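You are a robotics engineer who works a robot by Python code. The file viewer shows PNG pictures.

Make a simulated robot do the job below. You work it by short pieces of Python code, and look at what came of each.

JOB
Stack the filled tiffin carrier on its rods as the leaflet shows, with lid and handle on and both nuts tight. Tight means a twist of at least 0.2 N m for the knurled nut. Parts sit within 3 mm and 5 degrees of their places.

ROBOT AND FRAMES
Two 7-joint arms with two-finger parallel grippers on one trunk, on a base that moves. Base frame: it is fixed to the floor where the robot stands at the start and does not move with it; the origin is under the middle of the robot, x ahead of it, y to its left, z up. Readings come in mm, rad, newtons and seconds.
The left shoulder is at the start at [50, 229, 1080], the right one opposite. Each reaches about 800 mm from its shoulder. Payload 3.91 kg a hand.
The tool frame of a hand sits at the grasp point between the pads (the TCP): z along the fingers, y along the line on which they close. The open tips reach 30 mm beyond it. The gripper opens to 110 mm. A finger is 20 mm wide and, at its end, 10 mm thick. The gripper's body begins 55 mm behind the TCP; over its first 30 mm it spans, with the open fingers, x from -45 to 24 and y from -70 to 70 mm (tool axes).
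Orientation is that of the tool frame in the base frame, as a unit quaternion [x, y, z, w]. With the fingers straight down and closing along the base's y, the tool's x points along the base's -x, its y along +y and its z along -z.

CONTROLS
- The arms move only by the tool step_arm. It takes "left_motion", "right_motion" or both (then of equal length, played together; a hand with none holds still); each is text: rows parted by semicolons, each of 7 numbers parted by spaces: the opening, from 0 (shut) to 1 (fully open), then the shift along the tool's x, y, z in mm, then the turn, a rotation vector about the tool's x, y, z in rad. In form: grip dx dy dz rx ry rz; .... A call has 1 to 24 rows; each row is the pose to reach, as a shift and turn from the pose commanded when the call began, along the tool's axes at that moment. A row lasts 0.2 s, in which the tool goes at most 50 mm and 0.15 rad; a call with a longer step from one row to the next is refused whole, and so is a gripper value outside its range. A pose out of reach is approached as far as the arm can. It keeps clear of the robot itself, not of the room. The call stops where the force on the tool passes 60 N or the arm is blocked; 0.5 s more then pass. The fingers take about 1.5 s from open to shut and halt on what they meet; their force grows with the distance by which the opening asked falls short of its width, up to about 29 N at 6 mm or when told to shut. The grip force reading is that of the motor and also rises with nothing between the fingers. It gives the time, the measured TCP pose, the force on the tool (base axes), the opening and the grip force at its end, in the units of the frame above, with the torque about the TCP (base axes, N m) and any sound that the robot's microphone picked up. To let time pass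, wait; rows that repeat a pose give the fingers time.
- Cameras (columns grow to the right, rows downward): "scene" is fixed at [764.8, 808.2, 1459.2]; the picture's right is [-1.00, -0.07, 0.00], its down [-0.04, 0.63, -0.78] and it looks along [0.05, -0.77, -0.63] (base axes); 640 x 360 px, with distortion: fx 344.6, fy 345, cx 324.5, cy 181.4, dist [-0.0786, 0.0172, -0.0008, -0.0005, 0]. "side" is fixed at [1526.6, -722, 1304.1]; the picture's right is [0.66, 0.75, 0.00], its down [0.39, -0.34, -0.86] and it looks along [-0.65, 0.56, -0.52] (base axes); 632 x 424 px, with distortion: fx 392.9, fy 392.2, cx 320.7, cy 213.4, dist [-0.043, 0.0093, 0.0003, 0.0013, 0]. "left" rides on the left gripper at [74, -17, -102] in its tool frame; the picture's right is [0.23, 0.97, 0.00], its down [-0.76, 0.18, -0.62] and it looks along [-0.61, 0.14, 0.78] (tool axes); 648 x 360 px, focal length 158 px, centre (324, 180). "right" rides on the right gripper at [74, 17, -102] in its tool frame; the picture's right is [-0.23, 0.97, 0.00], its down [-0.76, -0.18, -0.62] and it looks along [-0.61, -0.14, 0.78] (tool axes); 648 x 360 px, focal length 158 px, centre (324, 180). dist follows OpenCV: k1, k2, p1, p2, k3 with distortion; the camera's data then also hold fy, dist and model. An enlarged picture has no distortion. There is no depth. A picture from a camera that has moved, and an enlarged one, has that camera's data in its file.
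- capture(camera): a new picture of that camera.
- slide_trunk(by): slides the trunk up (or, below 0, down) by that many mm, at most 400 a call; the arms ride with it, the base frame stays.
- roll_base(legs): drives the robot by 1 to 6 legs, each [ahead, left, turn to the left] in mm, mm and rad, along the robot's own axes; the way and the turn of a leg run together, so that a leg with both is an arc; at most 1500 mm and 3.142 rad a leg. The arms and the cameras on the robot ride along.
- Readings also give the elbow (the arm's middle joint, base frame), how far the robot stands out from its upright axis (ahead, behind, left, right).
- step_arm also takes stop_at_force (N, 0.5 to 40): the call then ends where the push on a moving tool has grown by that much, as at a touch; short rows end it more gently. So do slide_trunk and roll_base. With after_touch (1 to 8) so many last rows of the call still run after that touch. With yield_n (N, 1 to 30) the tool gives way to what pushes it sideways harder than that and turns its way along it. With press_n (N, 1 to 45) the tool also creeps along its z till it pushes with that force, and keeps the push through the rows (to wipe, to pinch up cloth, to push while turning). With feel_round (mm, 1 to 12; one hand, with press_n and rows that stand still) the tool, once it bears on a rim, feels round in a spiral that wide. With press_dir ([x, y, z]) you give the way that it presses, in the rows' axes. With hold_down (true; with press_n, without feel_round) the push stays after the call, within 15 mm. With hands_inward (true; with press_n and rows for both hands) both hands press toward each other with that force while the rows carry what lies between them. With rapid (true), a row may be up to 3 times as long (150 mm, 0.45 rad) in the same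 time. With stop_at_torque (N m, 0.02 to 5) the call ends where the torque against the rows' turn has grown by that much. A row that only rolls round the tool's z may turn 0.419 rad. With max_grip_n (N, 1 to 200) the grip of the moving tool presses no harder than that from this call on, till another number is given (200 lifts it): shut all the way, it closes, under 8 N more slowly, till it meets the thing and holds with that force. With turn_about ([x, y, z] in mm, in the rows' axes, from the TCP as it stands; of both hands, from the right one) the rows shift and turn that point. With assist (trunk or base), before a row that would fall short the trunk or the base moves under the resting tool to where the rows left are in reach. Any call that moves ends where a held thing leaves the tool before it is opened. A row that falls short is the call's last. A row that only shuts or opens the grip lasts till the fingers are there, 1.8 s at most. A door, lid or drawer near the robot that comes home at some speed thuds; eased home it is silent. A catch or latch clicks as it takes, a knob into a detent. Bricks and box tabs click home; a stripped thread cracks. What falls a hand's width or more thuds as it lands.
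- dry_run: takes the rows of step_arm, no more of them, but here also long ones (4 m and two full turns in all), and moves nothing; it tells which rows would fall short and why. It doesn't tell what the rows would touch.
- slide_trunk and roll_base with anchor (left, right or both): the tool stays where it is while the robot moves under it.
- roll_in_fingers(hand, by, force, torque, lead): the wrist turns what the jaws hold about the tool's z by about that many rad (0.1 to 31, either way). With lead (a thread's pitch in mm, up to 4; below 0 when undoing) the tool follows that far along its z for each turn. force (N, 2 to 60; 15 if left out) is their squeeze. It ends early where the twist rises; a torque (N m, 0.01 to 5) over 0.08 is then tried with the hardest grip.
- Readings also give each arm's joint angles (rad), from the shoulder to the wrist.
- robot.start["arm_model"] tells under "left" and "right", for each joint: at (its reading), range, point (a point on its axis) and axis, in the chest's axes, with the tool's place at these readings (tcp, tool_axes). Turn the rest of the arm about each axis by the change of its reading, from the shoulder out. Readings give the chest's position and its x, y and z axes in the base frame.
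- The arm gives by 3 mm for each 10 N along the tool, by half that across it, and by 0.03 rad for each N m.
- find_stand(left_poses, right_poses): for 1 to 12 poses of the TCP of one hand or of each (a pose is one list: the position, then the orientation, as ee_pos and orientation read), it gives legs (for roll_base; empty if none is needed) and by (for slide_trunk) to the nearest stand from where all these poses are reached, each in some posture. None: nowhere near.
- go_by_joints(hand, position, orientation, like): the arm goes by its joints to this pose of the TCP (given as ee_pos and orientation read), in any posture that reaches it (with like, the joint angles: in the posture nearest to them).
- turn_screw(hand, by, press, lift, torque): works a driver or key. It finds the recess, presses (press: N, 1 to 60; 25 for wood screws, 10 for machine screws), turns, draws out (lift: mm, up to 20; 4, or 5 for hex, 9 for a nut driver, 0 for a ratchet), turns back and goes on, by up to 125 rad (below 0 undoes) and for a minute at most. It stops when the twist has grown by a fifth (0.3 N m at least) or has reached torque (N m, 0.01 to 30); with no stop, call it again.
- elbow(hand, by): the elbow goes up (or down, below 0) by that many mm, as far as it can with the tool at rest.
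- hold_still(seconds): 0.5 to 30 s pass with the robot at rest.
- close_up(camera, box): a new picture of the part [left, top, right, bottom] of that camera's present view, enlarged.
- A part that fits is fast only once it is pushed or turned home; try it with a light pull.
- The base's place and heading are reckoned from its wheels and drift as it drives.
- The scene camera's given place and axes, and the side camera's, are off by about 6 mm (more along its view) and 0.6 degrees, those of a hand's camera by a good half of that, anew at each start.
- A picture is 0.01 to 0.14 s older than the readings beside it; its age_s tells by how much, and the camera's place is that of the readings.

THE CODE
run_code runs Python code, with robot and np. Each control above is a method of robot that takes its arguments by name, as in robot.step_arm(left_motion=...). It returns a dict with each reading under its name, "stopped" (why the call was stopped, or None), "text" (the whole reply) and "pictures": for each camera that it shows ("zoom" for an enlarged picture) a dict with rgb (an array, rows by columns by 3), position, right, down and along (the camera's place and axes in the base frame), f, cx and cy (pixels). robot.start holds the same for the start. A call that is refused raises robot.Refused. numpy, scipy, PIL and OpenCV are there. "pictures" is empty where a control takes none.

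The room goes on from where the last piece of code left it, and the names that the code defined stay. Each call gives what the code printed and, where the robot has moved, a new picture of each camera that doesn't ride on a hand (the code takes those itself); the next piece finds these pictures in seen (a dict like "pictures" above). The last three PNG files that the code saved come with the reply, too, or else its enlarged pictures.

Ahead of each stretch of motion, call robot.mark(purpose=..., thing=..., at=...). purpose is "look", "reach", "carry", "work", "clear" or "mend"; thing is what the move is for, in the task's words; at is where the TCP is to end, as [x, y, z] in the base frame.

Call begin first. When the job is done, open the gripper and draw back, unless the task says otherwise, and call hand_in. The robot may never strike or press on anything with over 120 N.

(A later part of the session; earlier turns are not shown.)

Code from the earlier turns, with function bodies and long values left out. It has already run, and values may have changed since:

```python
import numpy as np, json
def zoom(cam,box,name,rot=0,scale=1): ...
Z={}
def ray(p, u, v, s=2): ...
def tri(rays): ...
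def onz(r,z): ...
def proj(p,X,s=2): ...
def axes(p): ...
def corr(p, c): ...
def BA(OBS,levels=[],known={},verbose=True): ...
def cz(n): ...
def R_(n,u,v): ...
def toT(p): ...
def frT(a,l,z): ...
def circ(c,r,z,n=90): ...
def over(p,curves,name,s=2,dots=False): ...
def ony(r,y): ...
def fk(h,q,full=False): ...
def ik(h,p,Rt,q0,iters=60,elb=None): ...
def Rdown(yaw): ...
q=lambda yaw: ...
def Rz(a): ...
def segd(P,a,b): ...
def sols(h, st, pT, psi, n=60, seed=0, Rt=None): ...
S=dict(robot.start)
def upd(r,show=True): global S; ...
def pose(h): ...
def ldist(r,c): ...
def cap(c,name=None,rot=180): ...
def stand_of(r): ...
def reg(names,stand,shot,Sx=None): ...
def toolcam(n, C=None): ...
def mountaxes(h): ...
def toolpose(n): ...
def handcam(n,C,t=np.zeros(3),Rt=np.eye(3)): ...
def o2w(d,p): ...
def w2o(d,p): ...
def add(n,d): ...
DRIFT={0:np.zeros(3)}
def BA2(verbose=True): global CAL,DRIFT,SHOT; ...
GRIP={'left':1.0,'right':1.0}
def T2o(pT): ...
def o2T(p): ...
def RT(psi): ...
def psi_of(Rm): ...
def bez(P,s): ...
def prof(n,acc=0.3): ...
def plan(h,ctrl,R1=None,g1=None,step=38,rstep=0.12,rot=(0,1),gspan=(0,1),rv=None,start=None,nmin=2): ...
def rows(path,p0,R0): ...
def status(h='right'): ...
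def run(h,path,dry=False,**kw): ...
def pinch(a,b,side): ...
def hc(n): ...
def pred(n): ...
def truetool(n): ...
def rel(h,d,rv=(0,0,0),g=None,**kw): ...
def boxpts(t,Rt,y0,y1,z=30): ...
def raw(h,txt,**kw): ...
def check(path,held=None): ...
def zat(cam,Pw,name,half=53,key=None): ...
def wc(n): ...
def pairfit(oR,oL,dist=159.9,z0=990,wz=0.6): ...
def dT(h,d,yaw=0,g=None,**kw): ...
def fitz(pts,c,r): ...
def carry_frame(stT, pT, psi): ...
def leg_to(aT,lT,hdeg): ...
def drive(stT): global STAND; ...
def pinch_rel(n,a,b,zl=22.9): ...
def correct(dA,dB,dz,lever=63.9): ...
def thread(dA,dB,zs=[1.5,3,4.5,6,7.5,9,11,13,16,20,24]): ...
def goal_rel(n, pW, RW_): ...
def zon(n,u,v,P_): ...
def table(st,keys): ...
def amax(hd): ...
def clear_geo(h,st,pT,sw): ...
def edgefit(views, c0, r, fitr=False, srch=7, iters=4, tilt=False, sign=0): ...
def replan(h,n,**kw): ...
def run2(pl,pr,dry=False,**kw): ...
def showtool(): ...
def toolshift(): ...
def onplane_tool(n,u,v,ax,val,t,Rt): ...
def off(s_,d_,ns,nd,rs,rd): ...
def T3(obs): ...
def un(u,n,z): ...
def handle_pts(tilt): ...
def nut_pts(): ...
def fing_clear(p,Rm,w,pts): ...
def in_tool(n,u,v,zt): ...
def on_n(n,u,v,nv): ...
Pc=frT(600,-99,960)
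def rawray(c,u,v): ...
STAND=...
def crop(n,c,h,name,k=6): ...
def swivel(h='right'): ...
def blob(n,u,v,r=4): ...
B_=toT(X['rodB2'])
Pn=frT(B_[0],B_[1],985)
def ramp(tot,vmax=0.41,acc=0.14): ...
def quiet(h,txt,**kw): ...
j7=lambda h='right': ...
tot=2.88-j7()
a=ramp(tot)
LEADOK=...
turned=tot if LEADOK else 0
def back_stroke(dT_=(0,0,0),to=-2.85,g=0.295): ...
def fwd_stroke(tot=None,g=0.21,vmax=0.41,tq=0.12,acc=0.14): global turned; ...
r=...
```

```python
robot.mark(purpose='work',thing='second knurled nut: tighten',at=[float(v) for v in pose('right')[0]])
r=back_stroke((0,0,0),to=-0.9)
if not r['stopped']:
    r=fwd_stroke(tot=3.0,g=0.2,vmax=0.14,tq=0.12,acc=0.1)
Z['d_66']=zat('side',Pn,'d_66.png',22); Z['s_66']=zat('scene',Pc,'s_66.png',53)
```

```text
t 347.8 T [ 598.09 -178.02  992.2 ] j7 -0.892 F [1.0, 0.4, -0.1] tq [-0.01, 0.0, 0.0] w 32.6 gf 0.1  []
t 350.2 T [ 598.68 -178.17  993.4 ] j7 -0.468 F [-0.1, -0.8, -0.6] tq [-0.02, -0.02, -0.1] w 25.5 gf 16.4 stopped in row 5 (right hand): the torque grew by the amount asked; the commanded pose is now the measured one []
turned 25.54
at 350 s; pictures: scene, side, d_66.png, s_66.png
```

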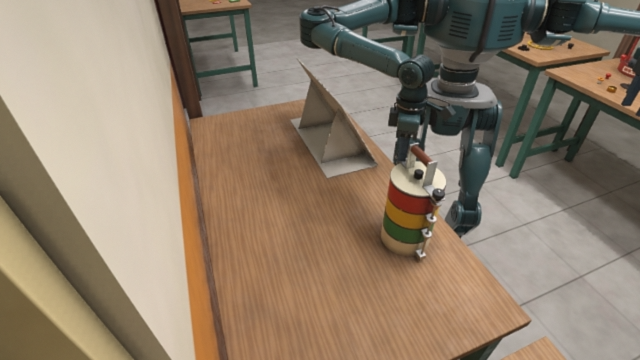

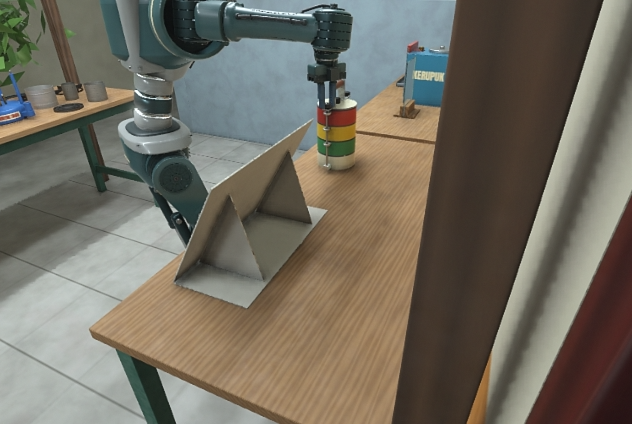

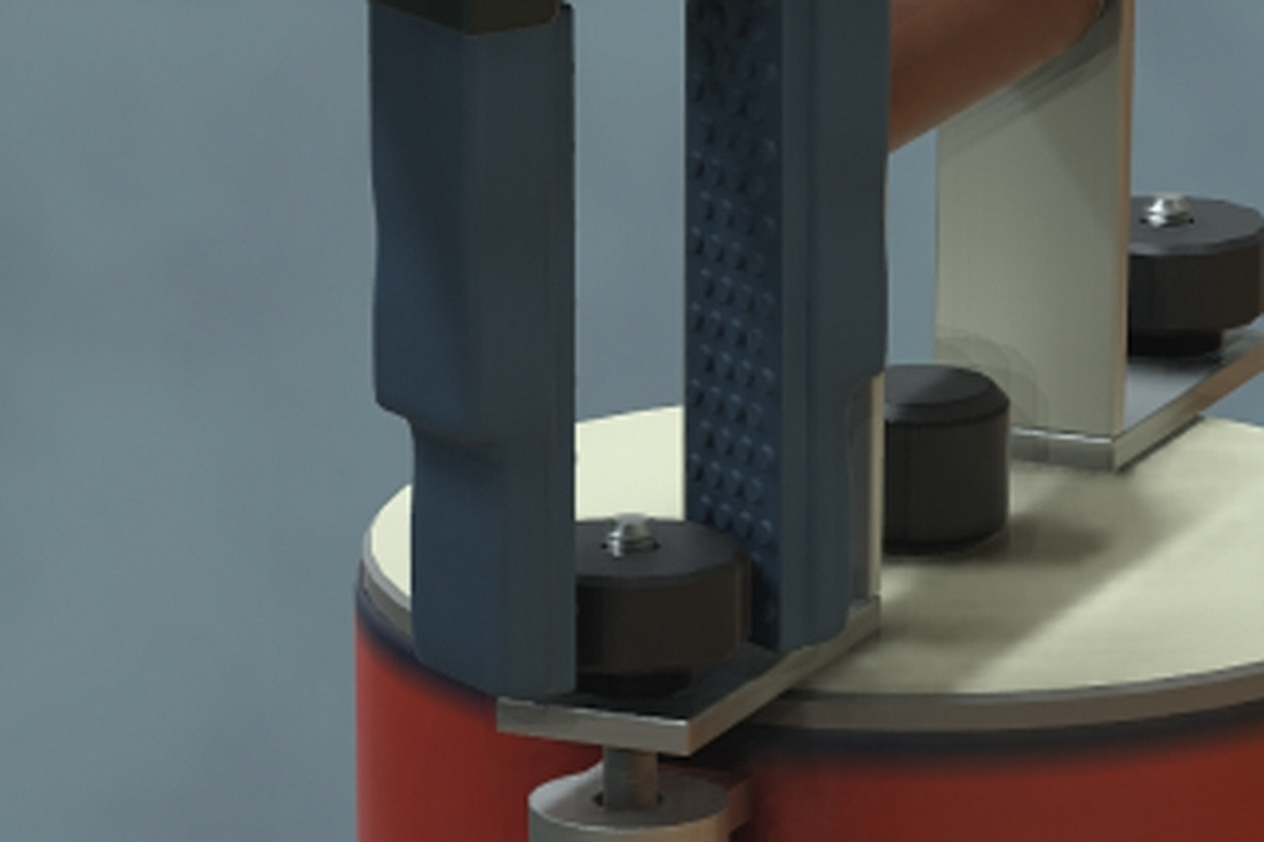

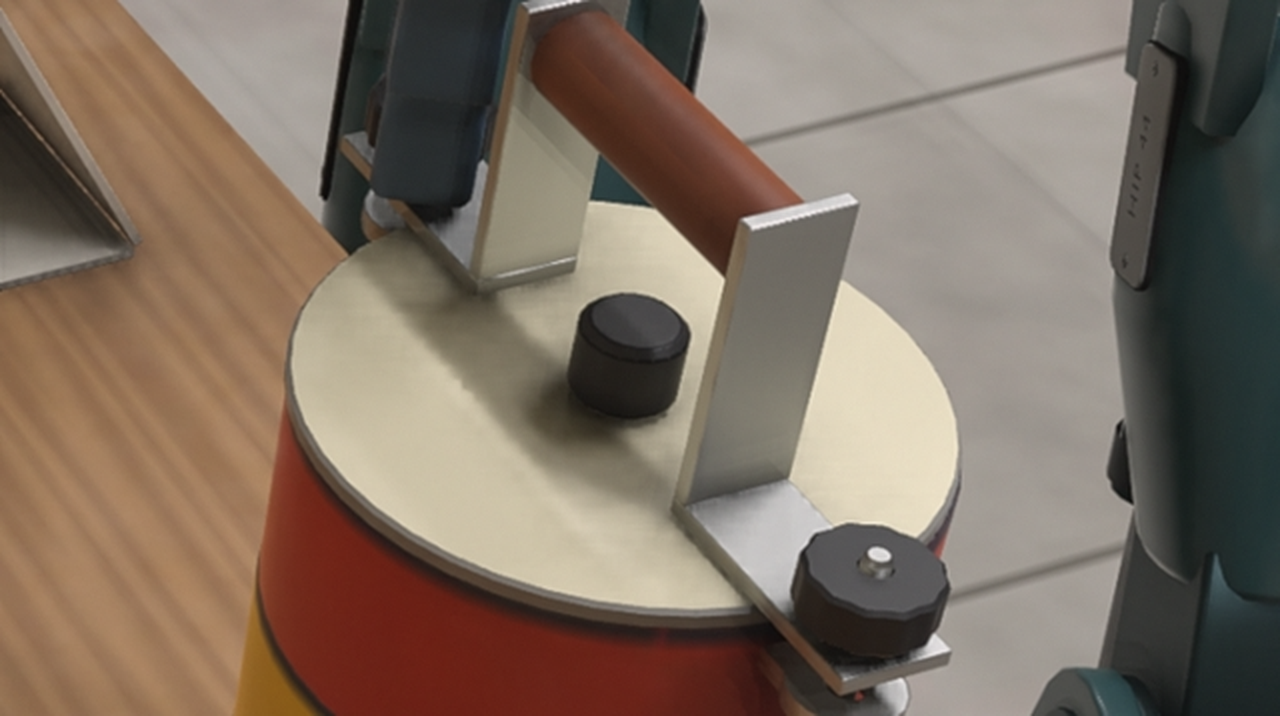

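```python
def step_turn(ang,n=4,first=False):
    a=ang*np.arange(1,n+1)/n
    q0=j7(); r=quiet('right',('0 0 0 0 0 0 0; ' if first else '')+'; '.join(f'0 0 0 {x/6.283:.3f} 0 0 {x:.4f}' for x in a)); print('   dq %.3f'%(j7()-q0)); return r
r=step_turn(0.12,4,True)
for k in range(6):
    tz=S['right_wrist_torque'][2]
    if tz>=0.29 or r['stopped']: break
    r=step_turn(0.12 if tz<0.15 else 0.07,3)
Z['d_67']=zat('side',Pn,'d_67.png',22); Z['s_67']=zat('scene',Pc,'s_67.png',53)
```

```text
t 351.7 T [ 598.59 -178.13  993.4 ] j7 -0.358 F [0.0, -1.7, 0.2] tq [0.03, 0.04, 0.15] w 25.4 gf 28.6  []
   dq 0.110
t 352.5 T [ 598.59 -178.13  993.4 ] j7 -0.290 F [-0.5, 0.5, 0.4] tq [0.02, -0.03, 0.15] w 25.4 gf 28.0  []
   dq 0.068
t 353.3 T [ 598.55 -178.22  993.4 ] j7 -0.222 F [-0.2, 0.0, 0.1] tq [0.04, 0.06, 0.16] w 25.4 gf 28.4  []
   dq 0.068
t 354.1 T [ 598.55 -178.22  993.4 ] j7 -0.154 F [0.1, -0.1, -0.7] tq [0.02, -0.01, 0.21] w 25.4 gf 28.7  []
   dq 0.068
t 355.0 T [ 598.46 -178.18  993.4 ] j7 -0.082 F [0.5, 0.6, 0.5] tq [0.07, -0.01, 0.18] w 25.4 gf 28.2  []
   dq 0.072
t 355.8 T [ 598.46 -178.18  993.4 ] j7 -0.012 F [0.0, 0.6, -1.1] tq [0.04, -0.02, 0.24] w 25.4 gf 28.8  []
   dq 0.070
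t 356.6 T [ 598.42 -178.27  993.4 ] j7 0.056 F [0.3, 0.6, 0.3] tq [0.05, -0.02, 0.26] w 25.4 gf 28.8  []
   dq 0.068
at 357 s; pictures: scene, side, d_67.png, s_67.png
```

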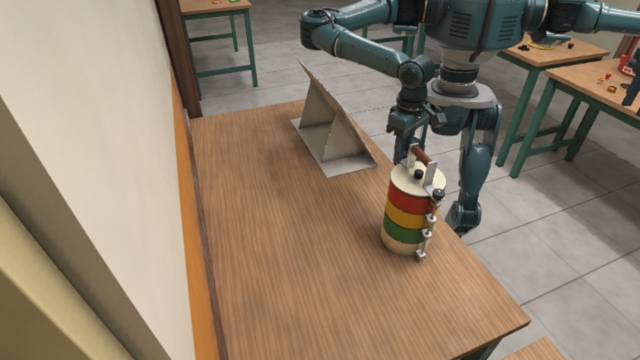

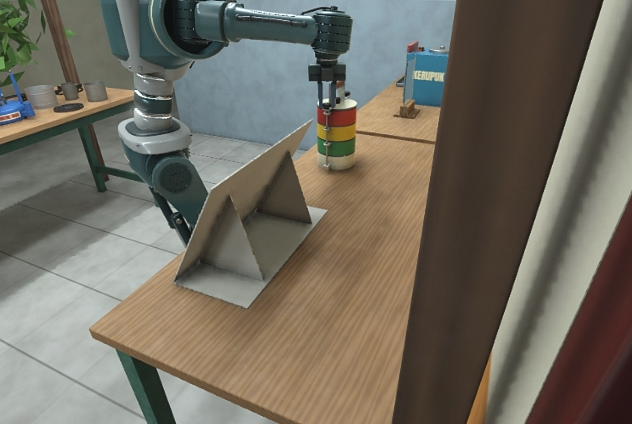

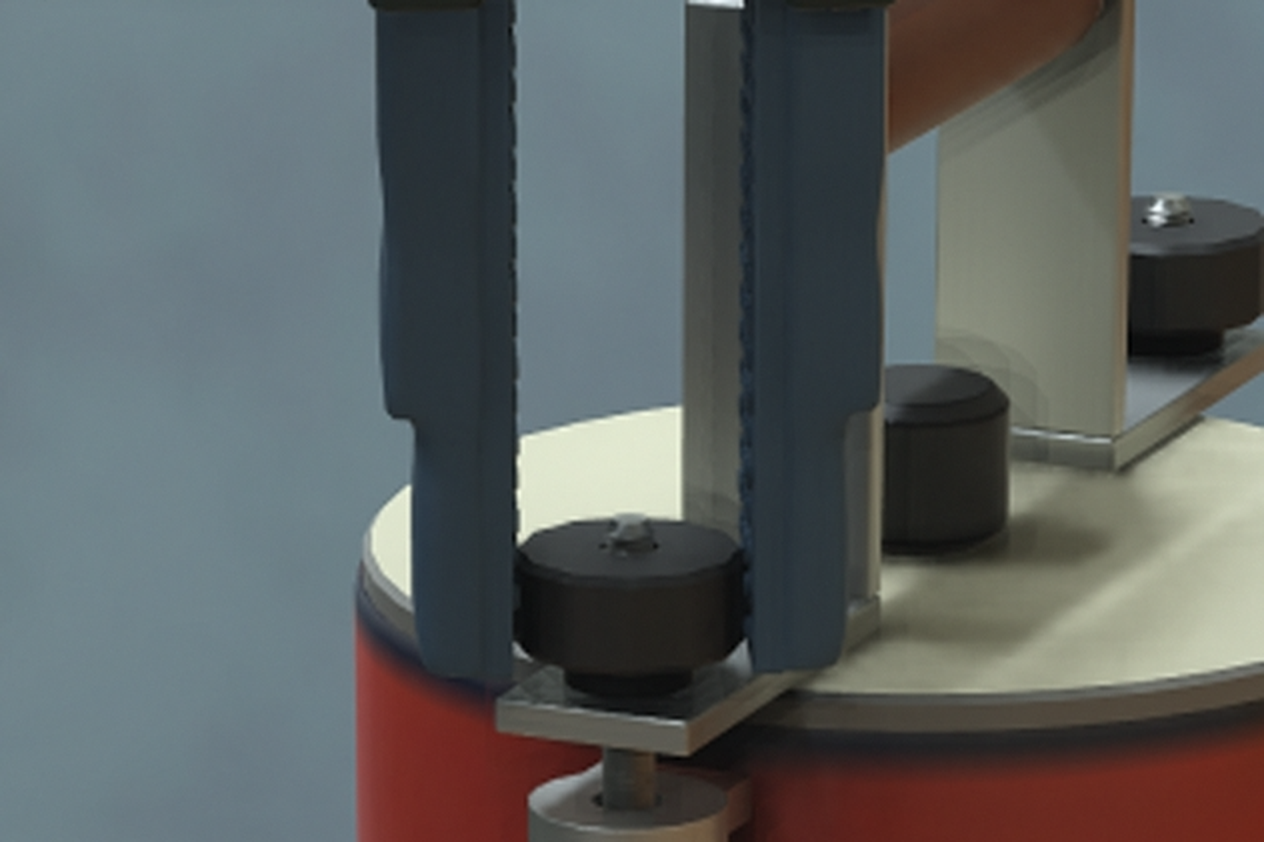

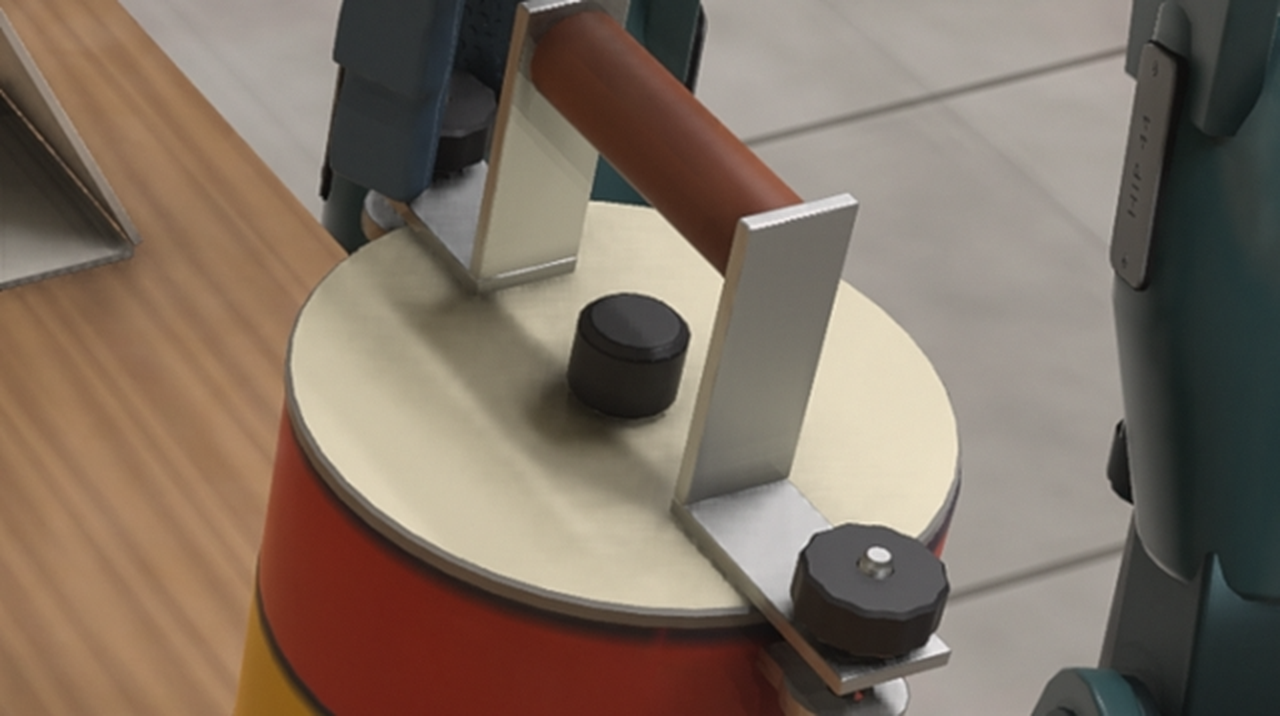

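```python
r=step_turn(0.34,4)
status('right')
Z['r_68']=cap('right','r_68.png',0); reg(['r_68'],STAND,'r68')
Z['s_68']=zat('scene',Pc,'s_68.png',53); Z['d_68']=zat('side',Pc,'d_68.png',45)
```

```text
t 357.7 T [ 598.35 -177.92  993.3 ] j7 0.393 F [-0.1, -0.7, 0.2] tq [0.0, -0.01, 0.33] w 25.3 gf 28.2  []
   dq 0.337
right T [ 598.35 -177.92  993.3 ] psi 95.98 z axis [ 0.2  -0.28] F [-0.1, -0.7, 0.2] tq [0.0, -0.01, 0.33] w 25.3 gf 28.2
   q [1.433, 0.824, -1.578, 1.852, -1.693, 1.499, 0.393] sh [ 425.8  -532.01 1239.5 ] elbow [ 723.95 -450.87 1207.6 ] leaf clear 151 rod clear 113
at 358 s; pictures: scene, side, r_68.png, s_68.png, d_68.png
```

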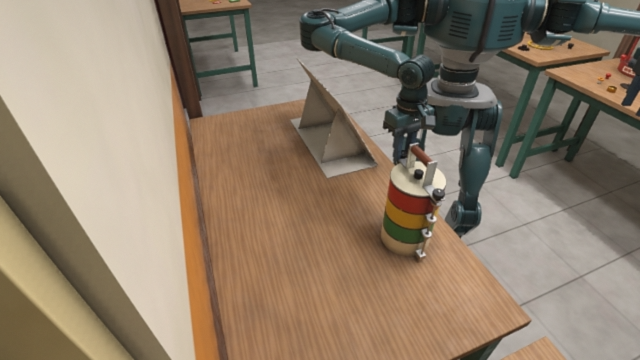

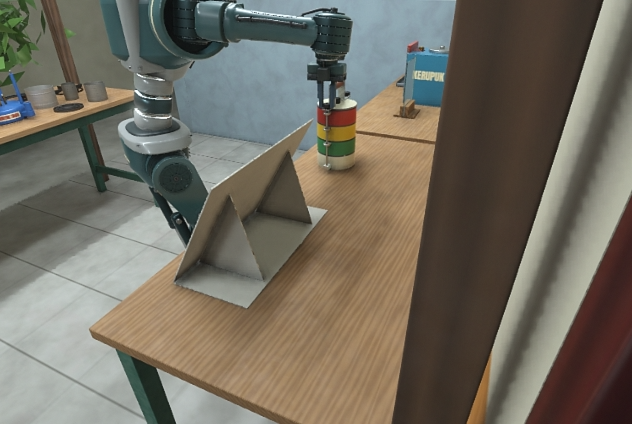

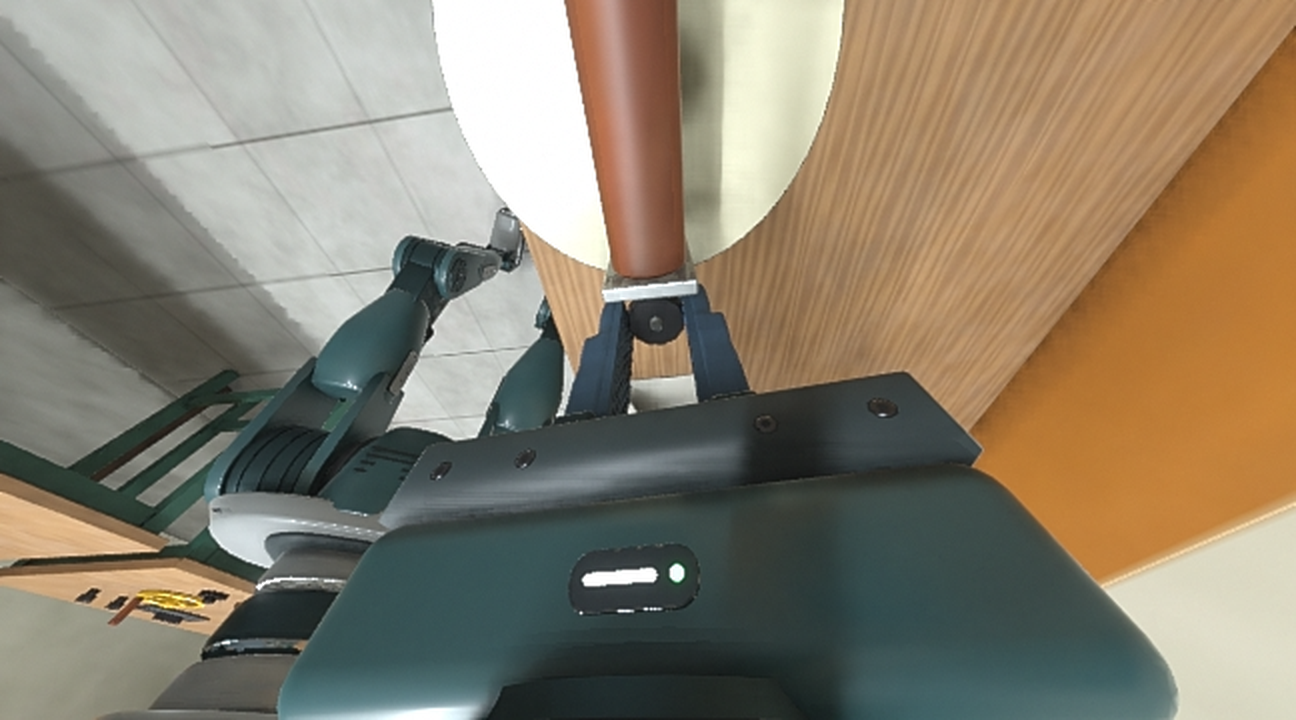

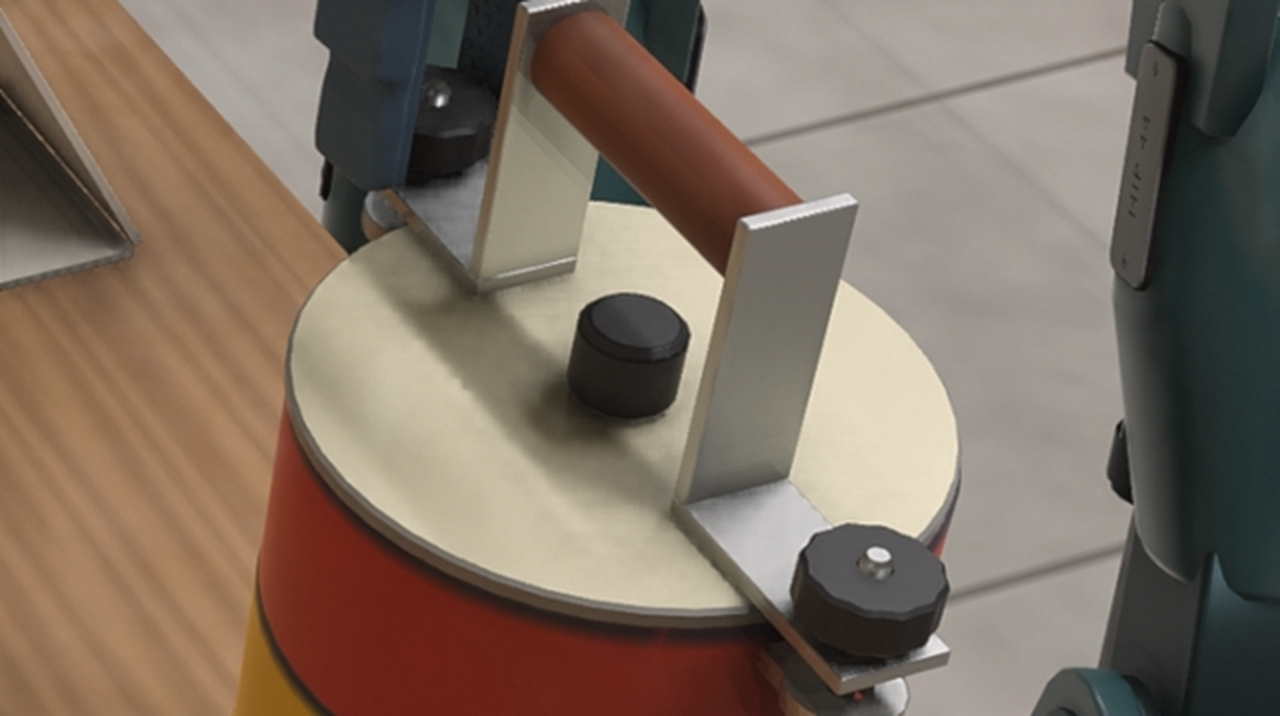

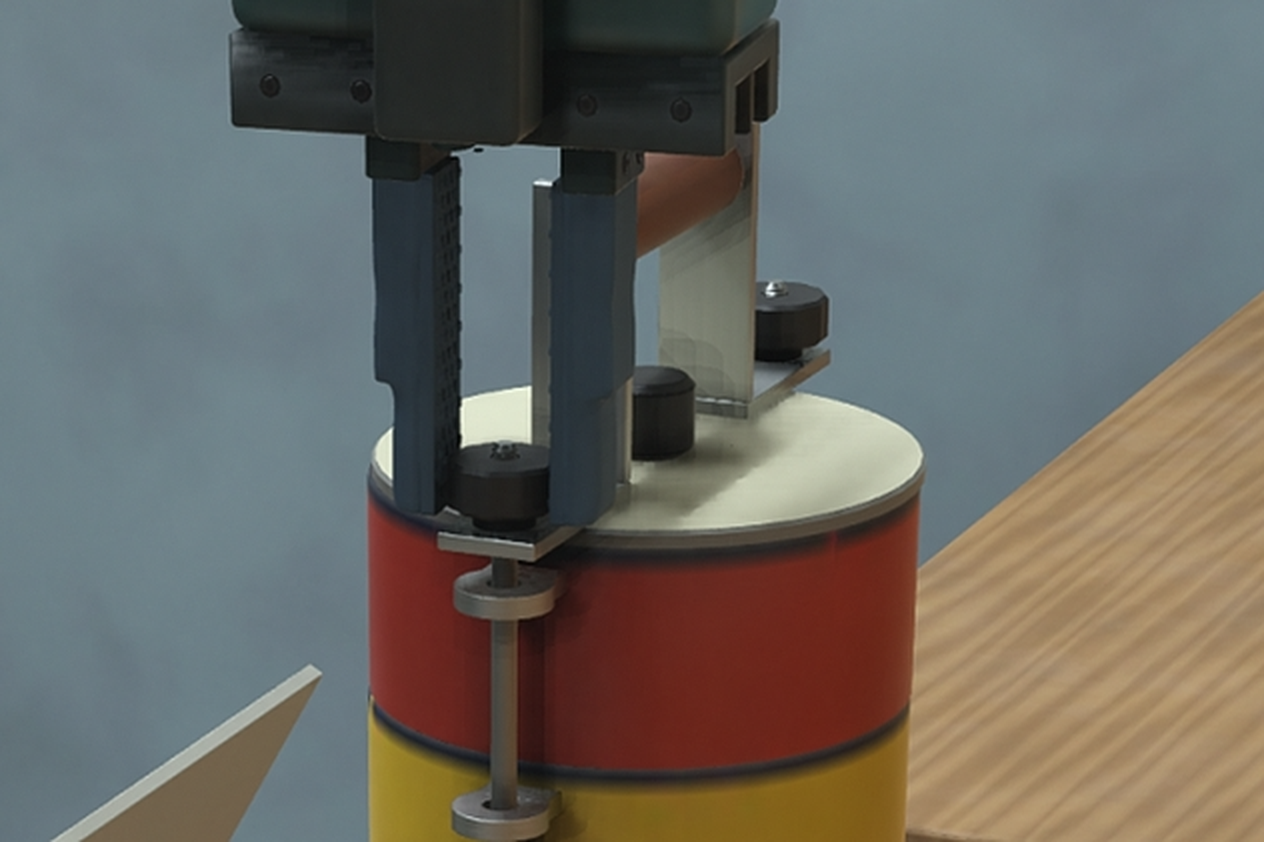

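```python
A_,e1=T3([('s_68',879,555),('d_68',774,285)]); B2,e2=T3([('s_68',438,86),('d_68',505,443)]); print(A_,e1,B2,e2)
rodA=A_[:2].copy(); rodB=B2[:2].copy(); U=(rodA-rodB)/np.linalg.norm(rodA-rodB); Nn_=np.array([-U[1],U[0]]); hdg=np.degrees(np.arctan2(U[1],U[0]))
HP=handle_pts(0.0); NP=nut_pts(); NPB=NP+np.r_[rodB-rodA,0]; KN=np.array([un(-80+10.5*np.cos(t),10.5*np.sin(t),971.5) for t in np.linspace(0,6.28,16)])
p,Rm=pose('right'); pTnow=o2T(p); offs=pTnow[:2]-rodB; print('reading minus rod',offs,hdg)
pA=T2o((*(rodA+offs*0.7),993.6)); RA=RT(hdg+8)
GRIP['right']=0.38
pa=[(p,Rm,0.38)]
path=plan('right',[T2o(un(-158,0,1035)),T2o(un(-80,0,1018)),T2o(un(2,0,1042)),pA+[0,0,14],pA],RA,0.42,step=18,rstep=0.12,gspan=(0,0.12))
for p_,R,g in pa+path: print(np.round(o2T(p_),1),round(psi_of(R)),round(g,2),'%.1f %.1f %.1f %.1f'%tuple(fing_clear(p_,R,110*g,Q) for Q in (HP,NP,NPB,KN)))
run('right',pa+path,dry=True)
```

```text
[603.54 -18.61 974.71] [0.2, 0.2] [ 599.13 -177.78  975.19] [0.1, 0.1]
reading minus rod [-0.78 -0.14] 88.41461118523003
[ 598.4 -177.9  993.3] 96 0.38 24.0 134.6 6.8 58.9
[ 598.4 -177.6  996.8] 96 0.39 23.7 134.3 7.2 58.7
[ 598.7 -173.9 1005.4] 96 0.4 20.3 130.8 9.1 55.5
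[ 599.2 -163.1 1013.8] 96 0.42 10.9 120.5 13.8 46.9
[ 599.7 -147.4 1019.2] 96 0.42 7.3 105.9 21.7 35.4
[ 600.3 -130.5 1022.3] 96 0.42 8.2 90.1 33.3 26.9
[ 600.8 -113.4 1024.1] 96 0.42 8.9 74.4 47.2 24.0
[ 601.3  -96.3 1025.1] 96 0.42 11.5 59.2 62.4 25.4
[ 601.7  -79.1 1025.2] 96 0.42 7.0 44.7 78.2 25.3
[ 602.2  -61.9 1024.3] 96 0.42 8.6 31.9 94.1 30.4
[ 602.6  -44.9 1021.7] 96 0.42 7.5 22.2 109.9 40.2
[ 602.9  -29.6 1015.9] 96 0.42 14.9 15.2 124.2 51.2
[ 603.   -20.5 1005.9] 96 0.42 18.4 9.5 132.5 58.2
[603.  -18.7 996.9] 96 0.42 10.7 9.2 134.2 59.8
[603.  -18.7 993.6] 96 0.42 8.4 9.1 134.3 59.9
15 rows; every row is in reach
at 358 s; pictures: scene, side
```

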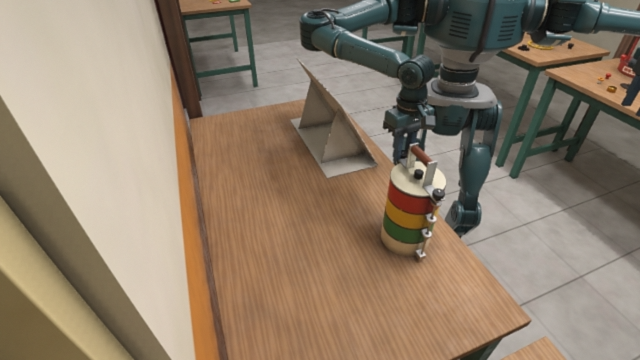

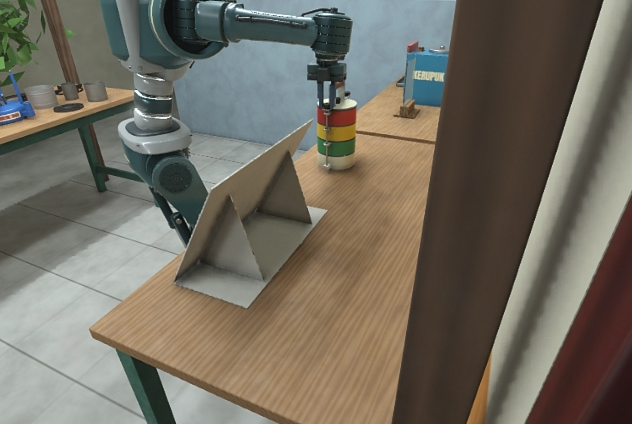

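```python
n=len(path); gs=np.interp(np.arange(n),[0,2,n-5,n-2],[0.44,0.5,0.5,0.36])
path=[(p_,R,g) for (p_,R,_),g in zip(path,gs)]
print([round(min(fing_clear(p_,R,110*g,Q) for Q in (HP,NP,NPB,KN))) for p_,R,g in path])
robot.mark(purpose='reach',thing='first knurled nut',at=[float(v) for v in pA])
r=run('right',pa+path)
Z['r_69']=cap('right','r_69.png',0); reg(['r_69'],STAND,'r69')
PnA=frT(*rodA,975)
Z['s_69']=zat('scene',PnA,'s_69.png',26); Z['d_69']=zat('side',Pc,'d_69.png',45)
```

```text
[10, 13, 14, 12, 13, 12, 16, 11, 13, 12, 16, 9, 6, 6]
t 361.2 stopped None
["right joints allow a turn about the tool's z of: [2.793, -2.967]"]
right T [604.96 -16.99 992.4 ] psi 95.88 z axis [ 0.13 -0.19] F [-1.0, 0.1, -0.2] tq [-0.02, 0.01, 0.0] w 39.5 gf 0.0
   q [1.45, 0.316, -1.553, 1.045, -1.663, 1.499, 0.094] sh [ 425.35 -532.04 1243.3 ] elbow [ 645.67 -313.85 1206.4 ] leaf clear 167 rod clear 110
at 361 s; pictures: scene, side, r_69.png, s_69.png, d_69.png
```

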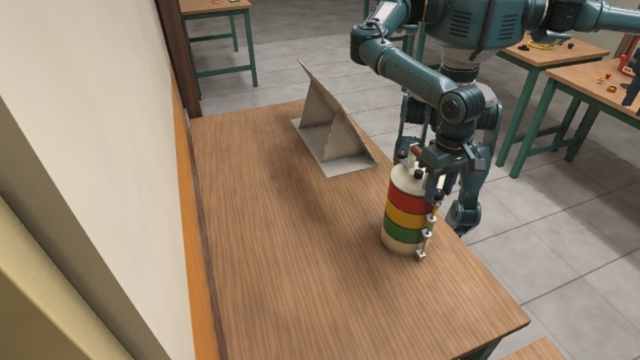

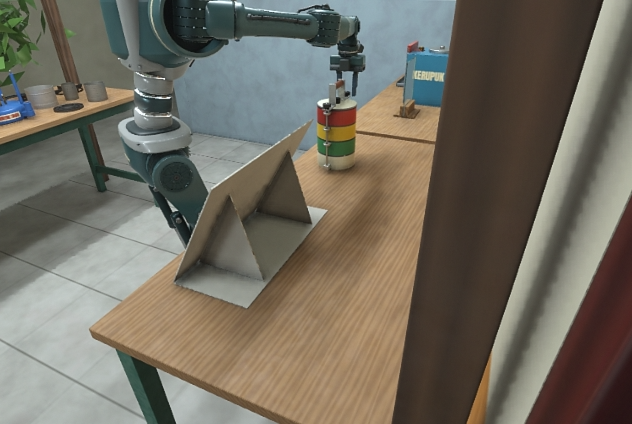

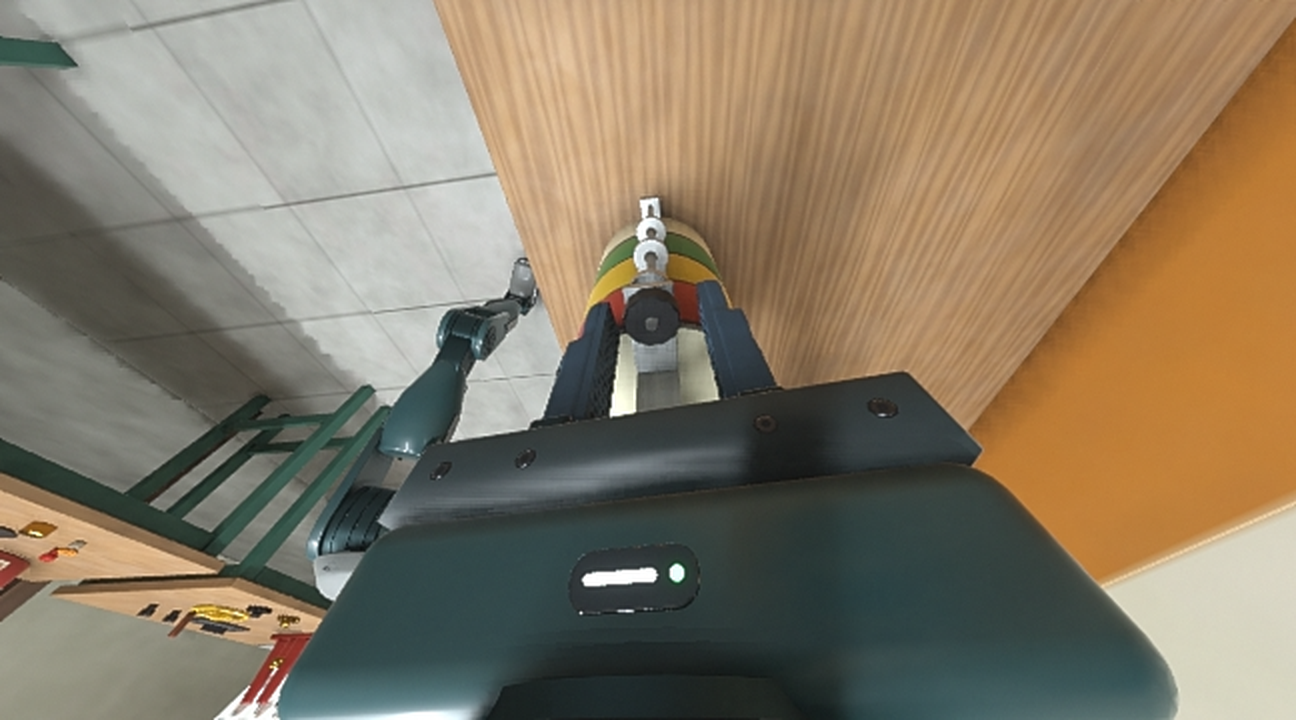

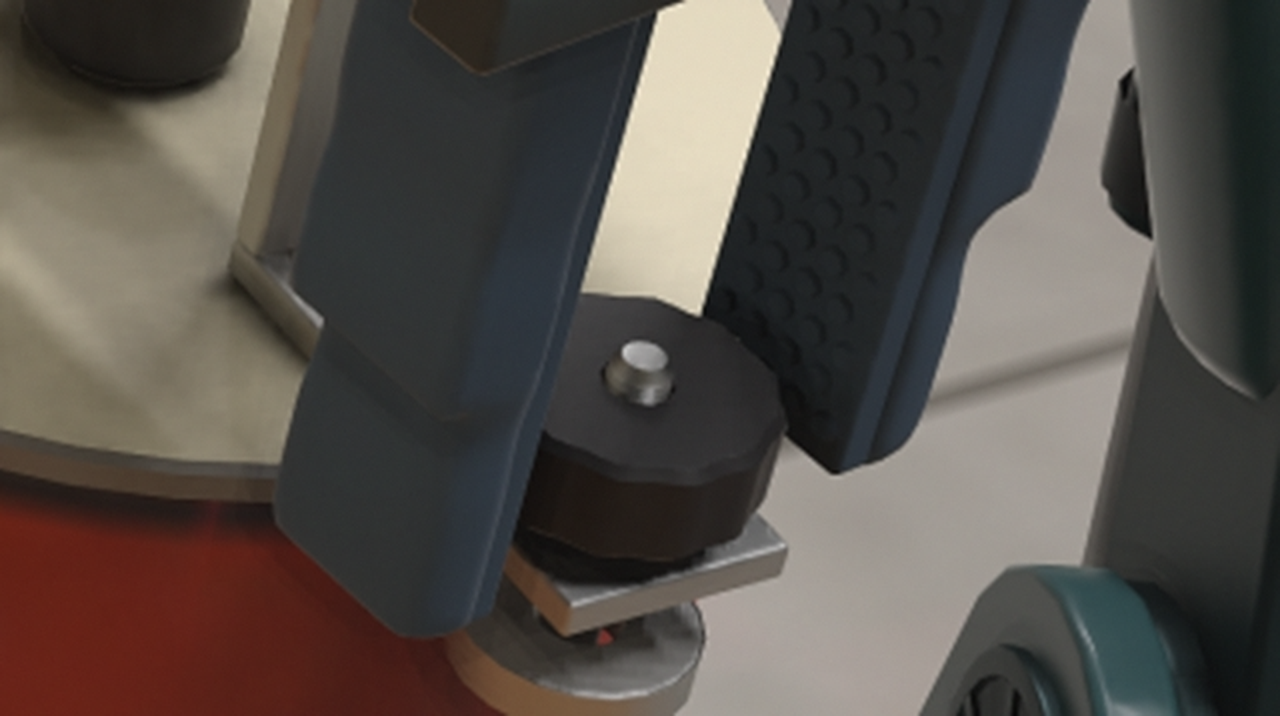

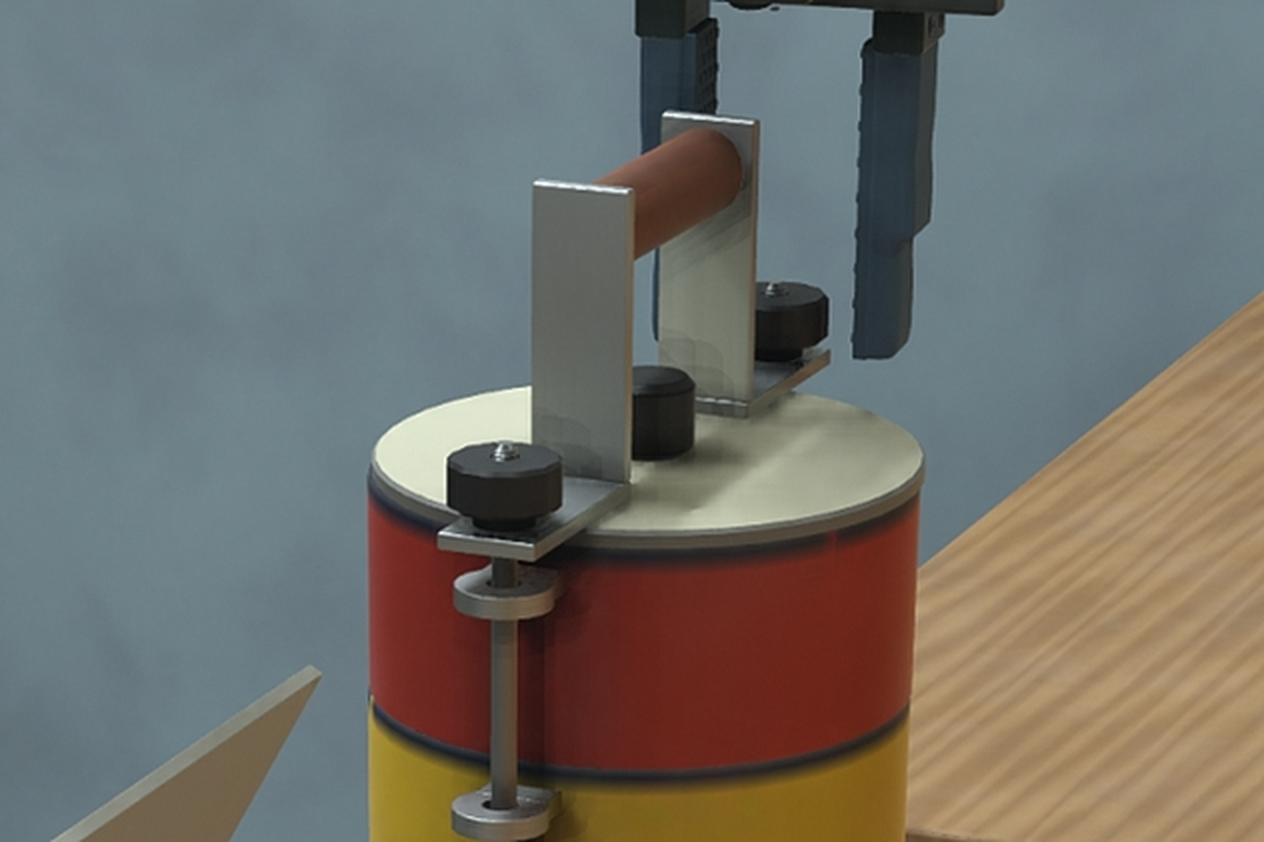

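```python
e=in_tool('r_69',652,324,18.0)-in_tool('r_68',656.3,324,18.0); print(e)
robot.mark(purpose='work',thing='first knurled nut: tighten',at=[float(v) for v in pose('right')[0]])
r=quiet('right',f'0.33 {e[0]:.2f} {e[1]:.2f} 0 0 0 0; 0 {e[0]:.2f} {e[1]:.2f} 0 0 0 0')
if 23<S['right_gripper_width']<28 and np.linalg.norm(S['right_contact_force'])<6:
    r=step_turn(0.5,5)
    for k in range(4):
        tz=S['right_wrist_torque'][2]
        if tz>=0.305 or r['stopped'] or j7()>2.3: break
        ang=float(np.clip((0.34-tz)/0.32,0.12,0.6)); r=step_turn(ang,max(3,int(ang/0.09)))
Z['s_70']=zat('scene',Pc,'s_70.png',53); Z['d_70']=zat('side',Pc,'d_70.png',45)
```

```text
[ 0.43 -1.87 -0.  ]
t 361.9 T [602.94 -16.87 992.1 ] j7 0.103 F [0.3, 0.7, -0.2] tq [0.04, -0.03, -0.01] w 26.0 gf 29.0  []
t 363.3 T [602.81 -16.92 992.  ] j7 0.602 F [1.1, 0.4, 0.7] tq [0.04, 0.03, 0.13] w 26.0 gf 28.7  []
   dq 0.499
t 364.8 T [602.66 -16.75 991.9 ] j7 1.192 F [0.1, 0.1, -0.2] tq [-0.02, 0.04, 0.21] w 26.0 gf 29.0  []
   dq 0.590
t 365.9 T [602.48 -16.67 991.9 ] j7 1.595 F [0.5, 0.3, 0.1] tq [-0.06, -0.04, 0.25] w 26.1 gf 29.0  []
   dq 0.403
t 366.8 T [604.42 -16.97 992.5 ] j7 1.876 F [-1.0, 1.0, 0.0] tq [0.04, -0.03, 0.32] w 25.3 gf 28.7  []
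   dq 0.281
at 367 s; pictures: scene, side, s_70.png, d_70.png
```

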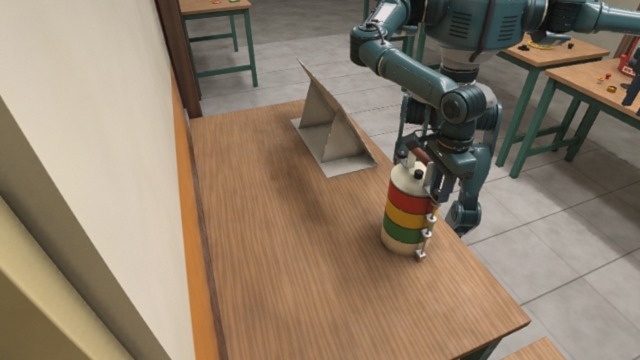

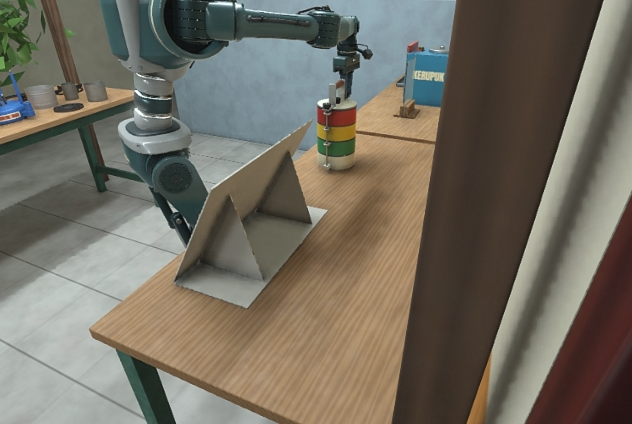

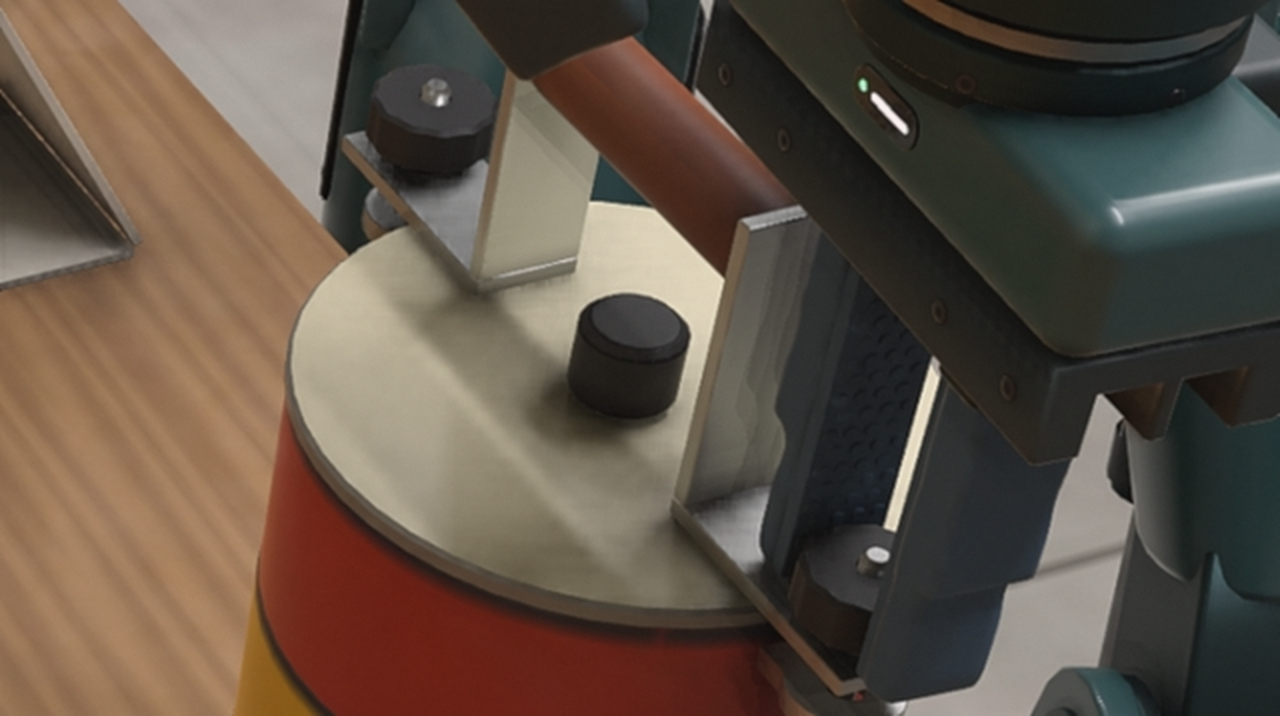

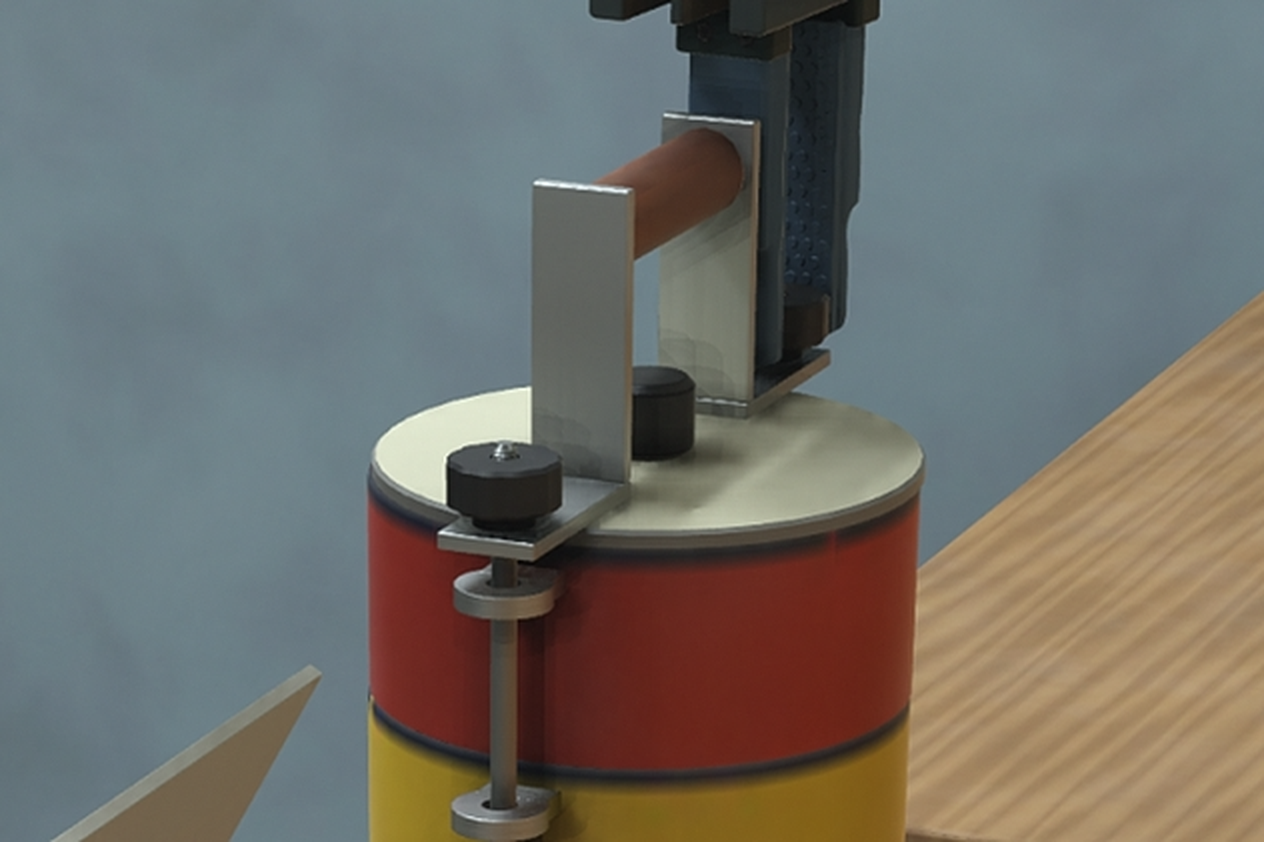

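```python
r=step_turn(0.25,3); status('right')
p,Rm=pose('right'); GRIP['right']=0.32
RB2=RT(55); pB2=T2o((*(rodB+np.array([-0.6,-0.2])),993.3))
pa=[(p,Rm,0.32)]
path=plan('right',[T2o(un(3,0,1075)),T2o(un(6,0,1085)),T2o(un(-80,0,1075)),T2o(un(-166,0,1085)),T2o(un(-163,0,1075)),pB2],RB2,0.36,step=26,rstep=0.12,rot=(0.15,0.85),gspan=(0.3,0.7))
for p_,R,g in pa+path: print(np.round(o2T(p_),1),round(psi_of(R)),round(g,2),'%.1f %.1f %.1f %.1f'%tuple(fing_clear(p_,R,110*g,Q) for Q in (HP,NP,NPB,KN)))
```

```text
t 367.7 T [604.1  -17.71 993.1 ] j7 2.126 F [1.4, 0.6, 1.0] tq [0.01, 0.03, 0.36] w 25.4 gf 29.6  []
   dq 0.250
right T [604.1  -17.71 993.1 ] psi -20.17 z axis [ 0.21 -0.09] F [1.4, 0.6, 1.0] tq [0.01, 0.03, 0.36] w 25.4 gf 29.6
   q [1.445, 0.318, -1.534, 1.056, -1.676, 1.511, 2.126] sh [ 425.84 -531.18 1238.85] elbow [ 644.85 -314.47 1202.1 ] leaf clear 163 rod clear 110
[604.1 -17.7 993.1] -20 0.32 4.2 3.2 116.2 39.8
[604.1 -17.7 995. ] -20 0.32 5.4 3.1 116.4 40.1
[604.1 -17.5 999.7] -20 0.32 5.8 3.0 117.2 40.8
[ 604.   -17.4 1007.2] -20 0.32 6.3 5.2 117.8 41.6
[ 604.   -17.2 1017.1] -20 0.32 6.9 14.5 118.7 43.9
[ 603.9  -17.6 1029. ] -20 0.32 7.6 26.3 120.4 48.8
[ 603.7  -19.3 1042.2] -19 0.32 8.4 39.2 122.3 55.7
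[ 603.5  -24.6 1055.4] -15 0.32 5.1 49.9 122.5 62.8
[ 603.2  -34.9 1065.5] -11 0.32 11.1 58.6 118.7 67.4
[ 602.8  -48.2 1071.3] -5 0.32 17.1 64.4 111.7 69.5
[ 602.4  -62.4 1074.5] 1 0.33 21.3 69.5 102.9 71.6
[ 601.9  -76.9 1076.3] 7 0.33 21.8 75.1 93.7 73.4
[ 601.5  -91.4 1077. ] 14 0.34 22.6 79.7 85.6 74.2
[ 601.1 -106.  1077. ] 21 0.34 22.6 86.0 79.2 74.1
[ 600.7 -120.6 1076.3] 28 0.35 21.9 93.8 74.6 73.3
[ 600.3 -135.  1074.5] 34 0.35 21.8 102.8 69.5 71.6
[ 599.9 -149.2 1071.2] 40 0.36 16.8 112.4 65.0 69.9
[ 599.5 -162.4 1065.2] 46 0.36 10.8 121.1 59.1 68.8
[ 599.1 -172.5 1054.9] 50 0.36 8.4 126.7 50.7 65.9
[ 598.9 -177.3 1041.6] 54 0.36 14.3 127.7 39.2 60.6
[ 598.8 -178.8 1028.4] 55 0.36 13.1 126.1 26.3 54.8
[ 598.7 -178.8 1016.7] 55 0.36 13.2 124.4 15.1 50.5
[ 598.6 -178.6 1006.9] 55 0.36 13.0 123.4 7.6 48.5
[ 598.6 -178.3  999.6] 55 0.36 12.7 122.9 6.2 48.0
[ 598.5 -178.1  995. ] 55 0.36 12.6 122.4 6.1 47.7
[ 598.5 -178.   993.3] 55 0.36 12.5 122.3 6.0 47.6
at 368 s; pictures: scene, side
```

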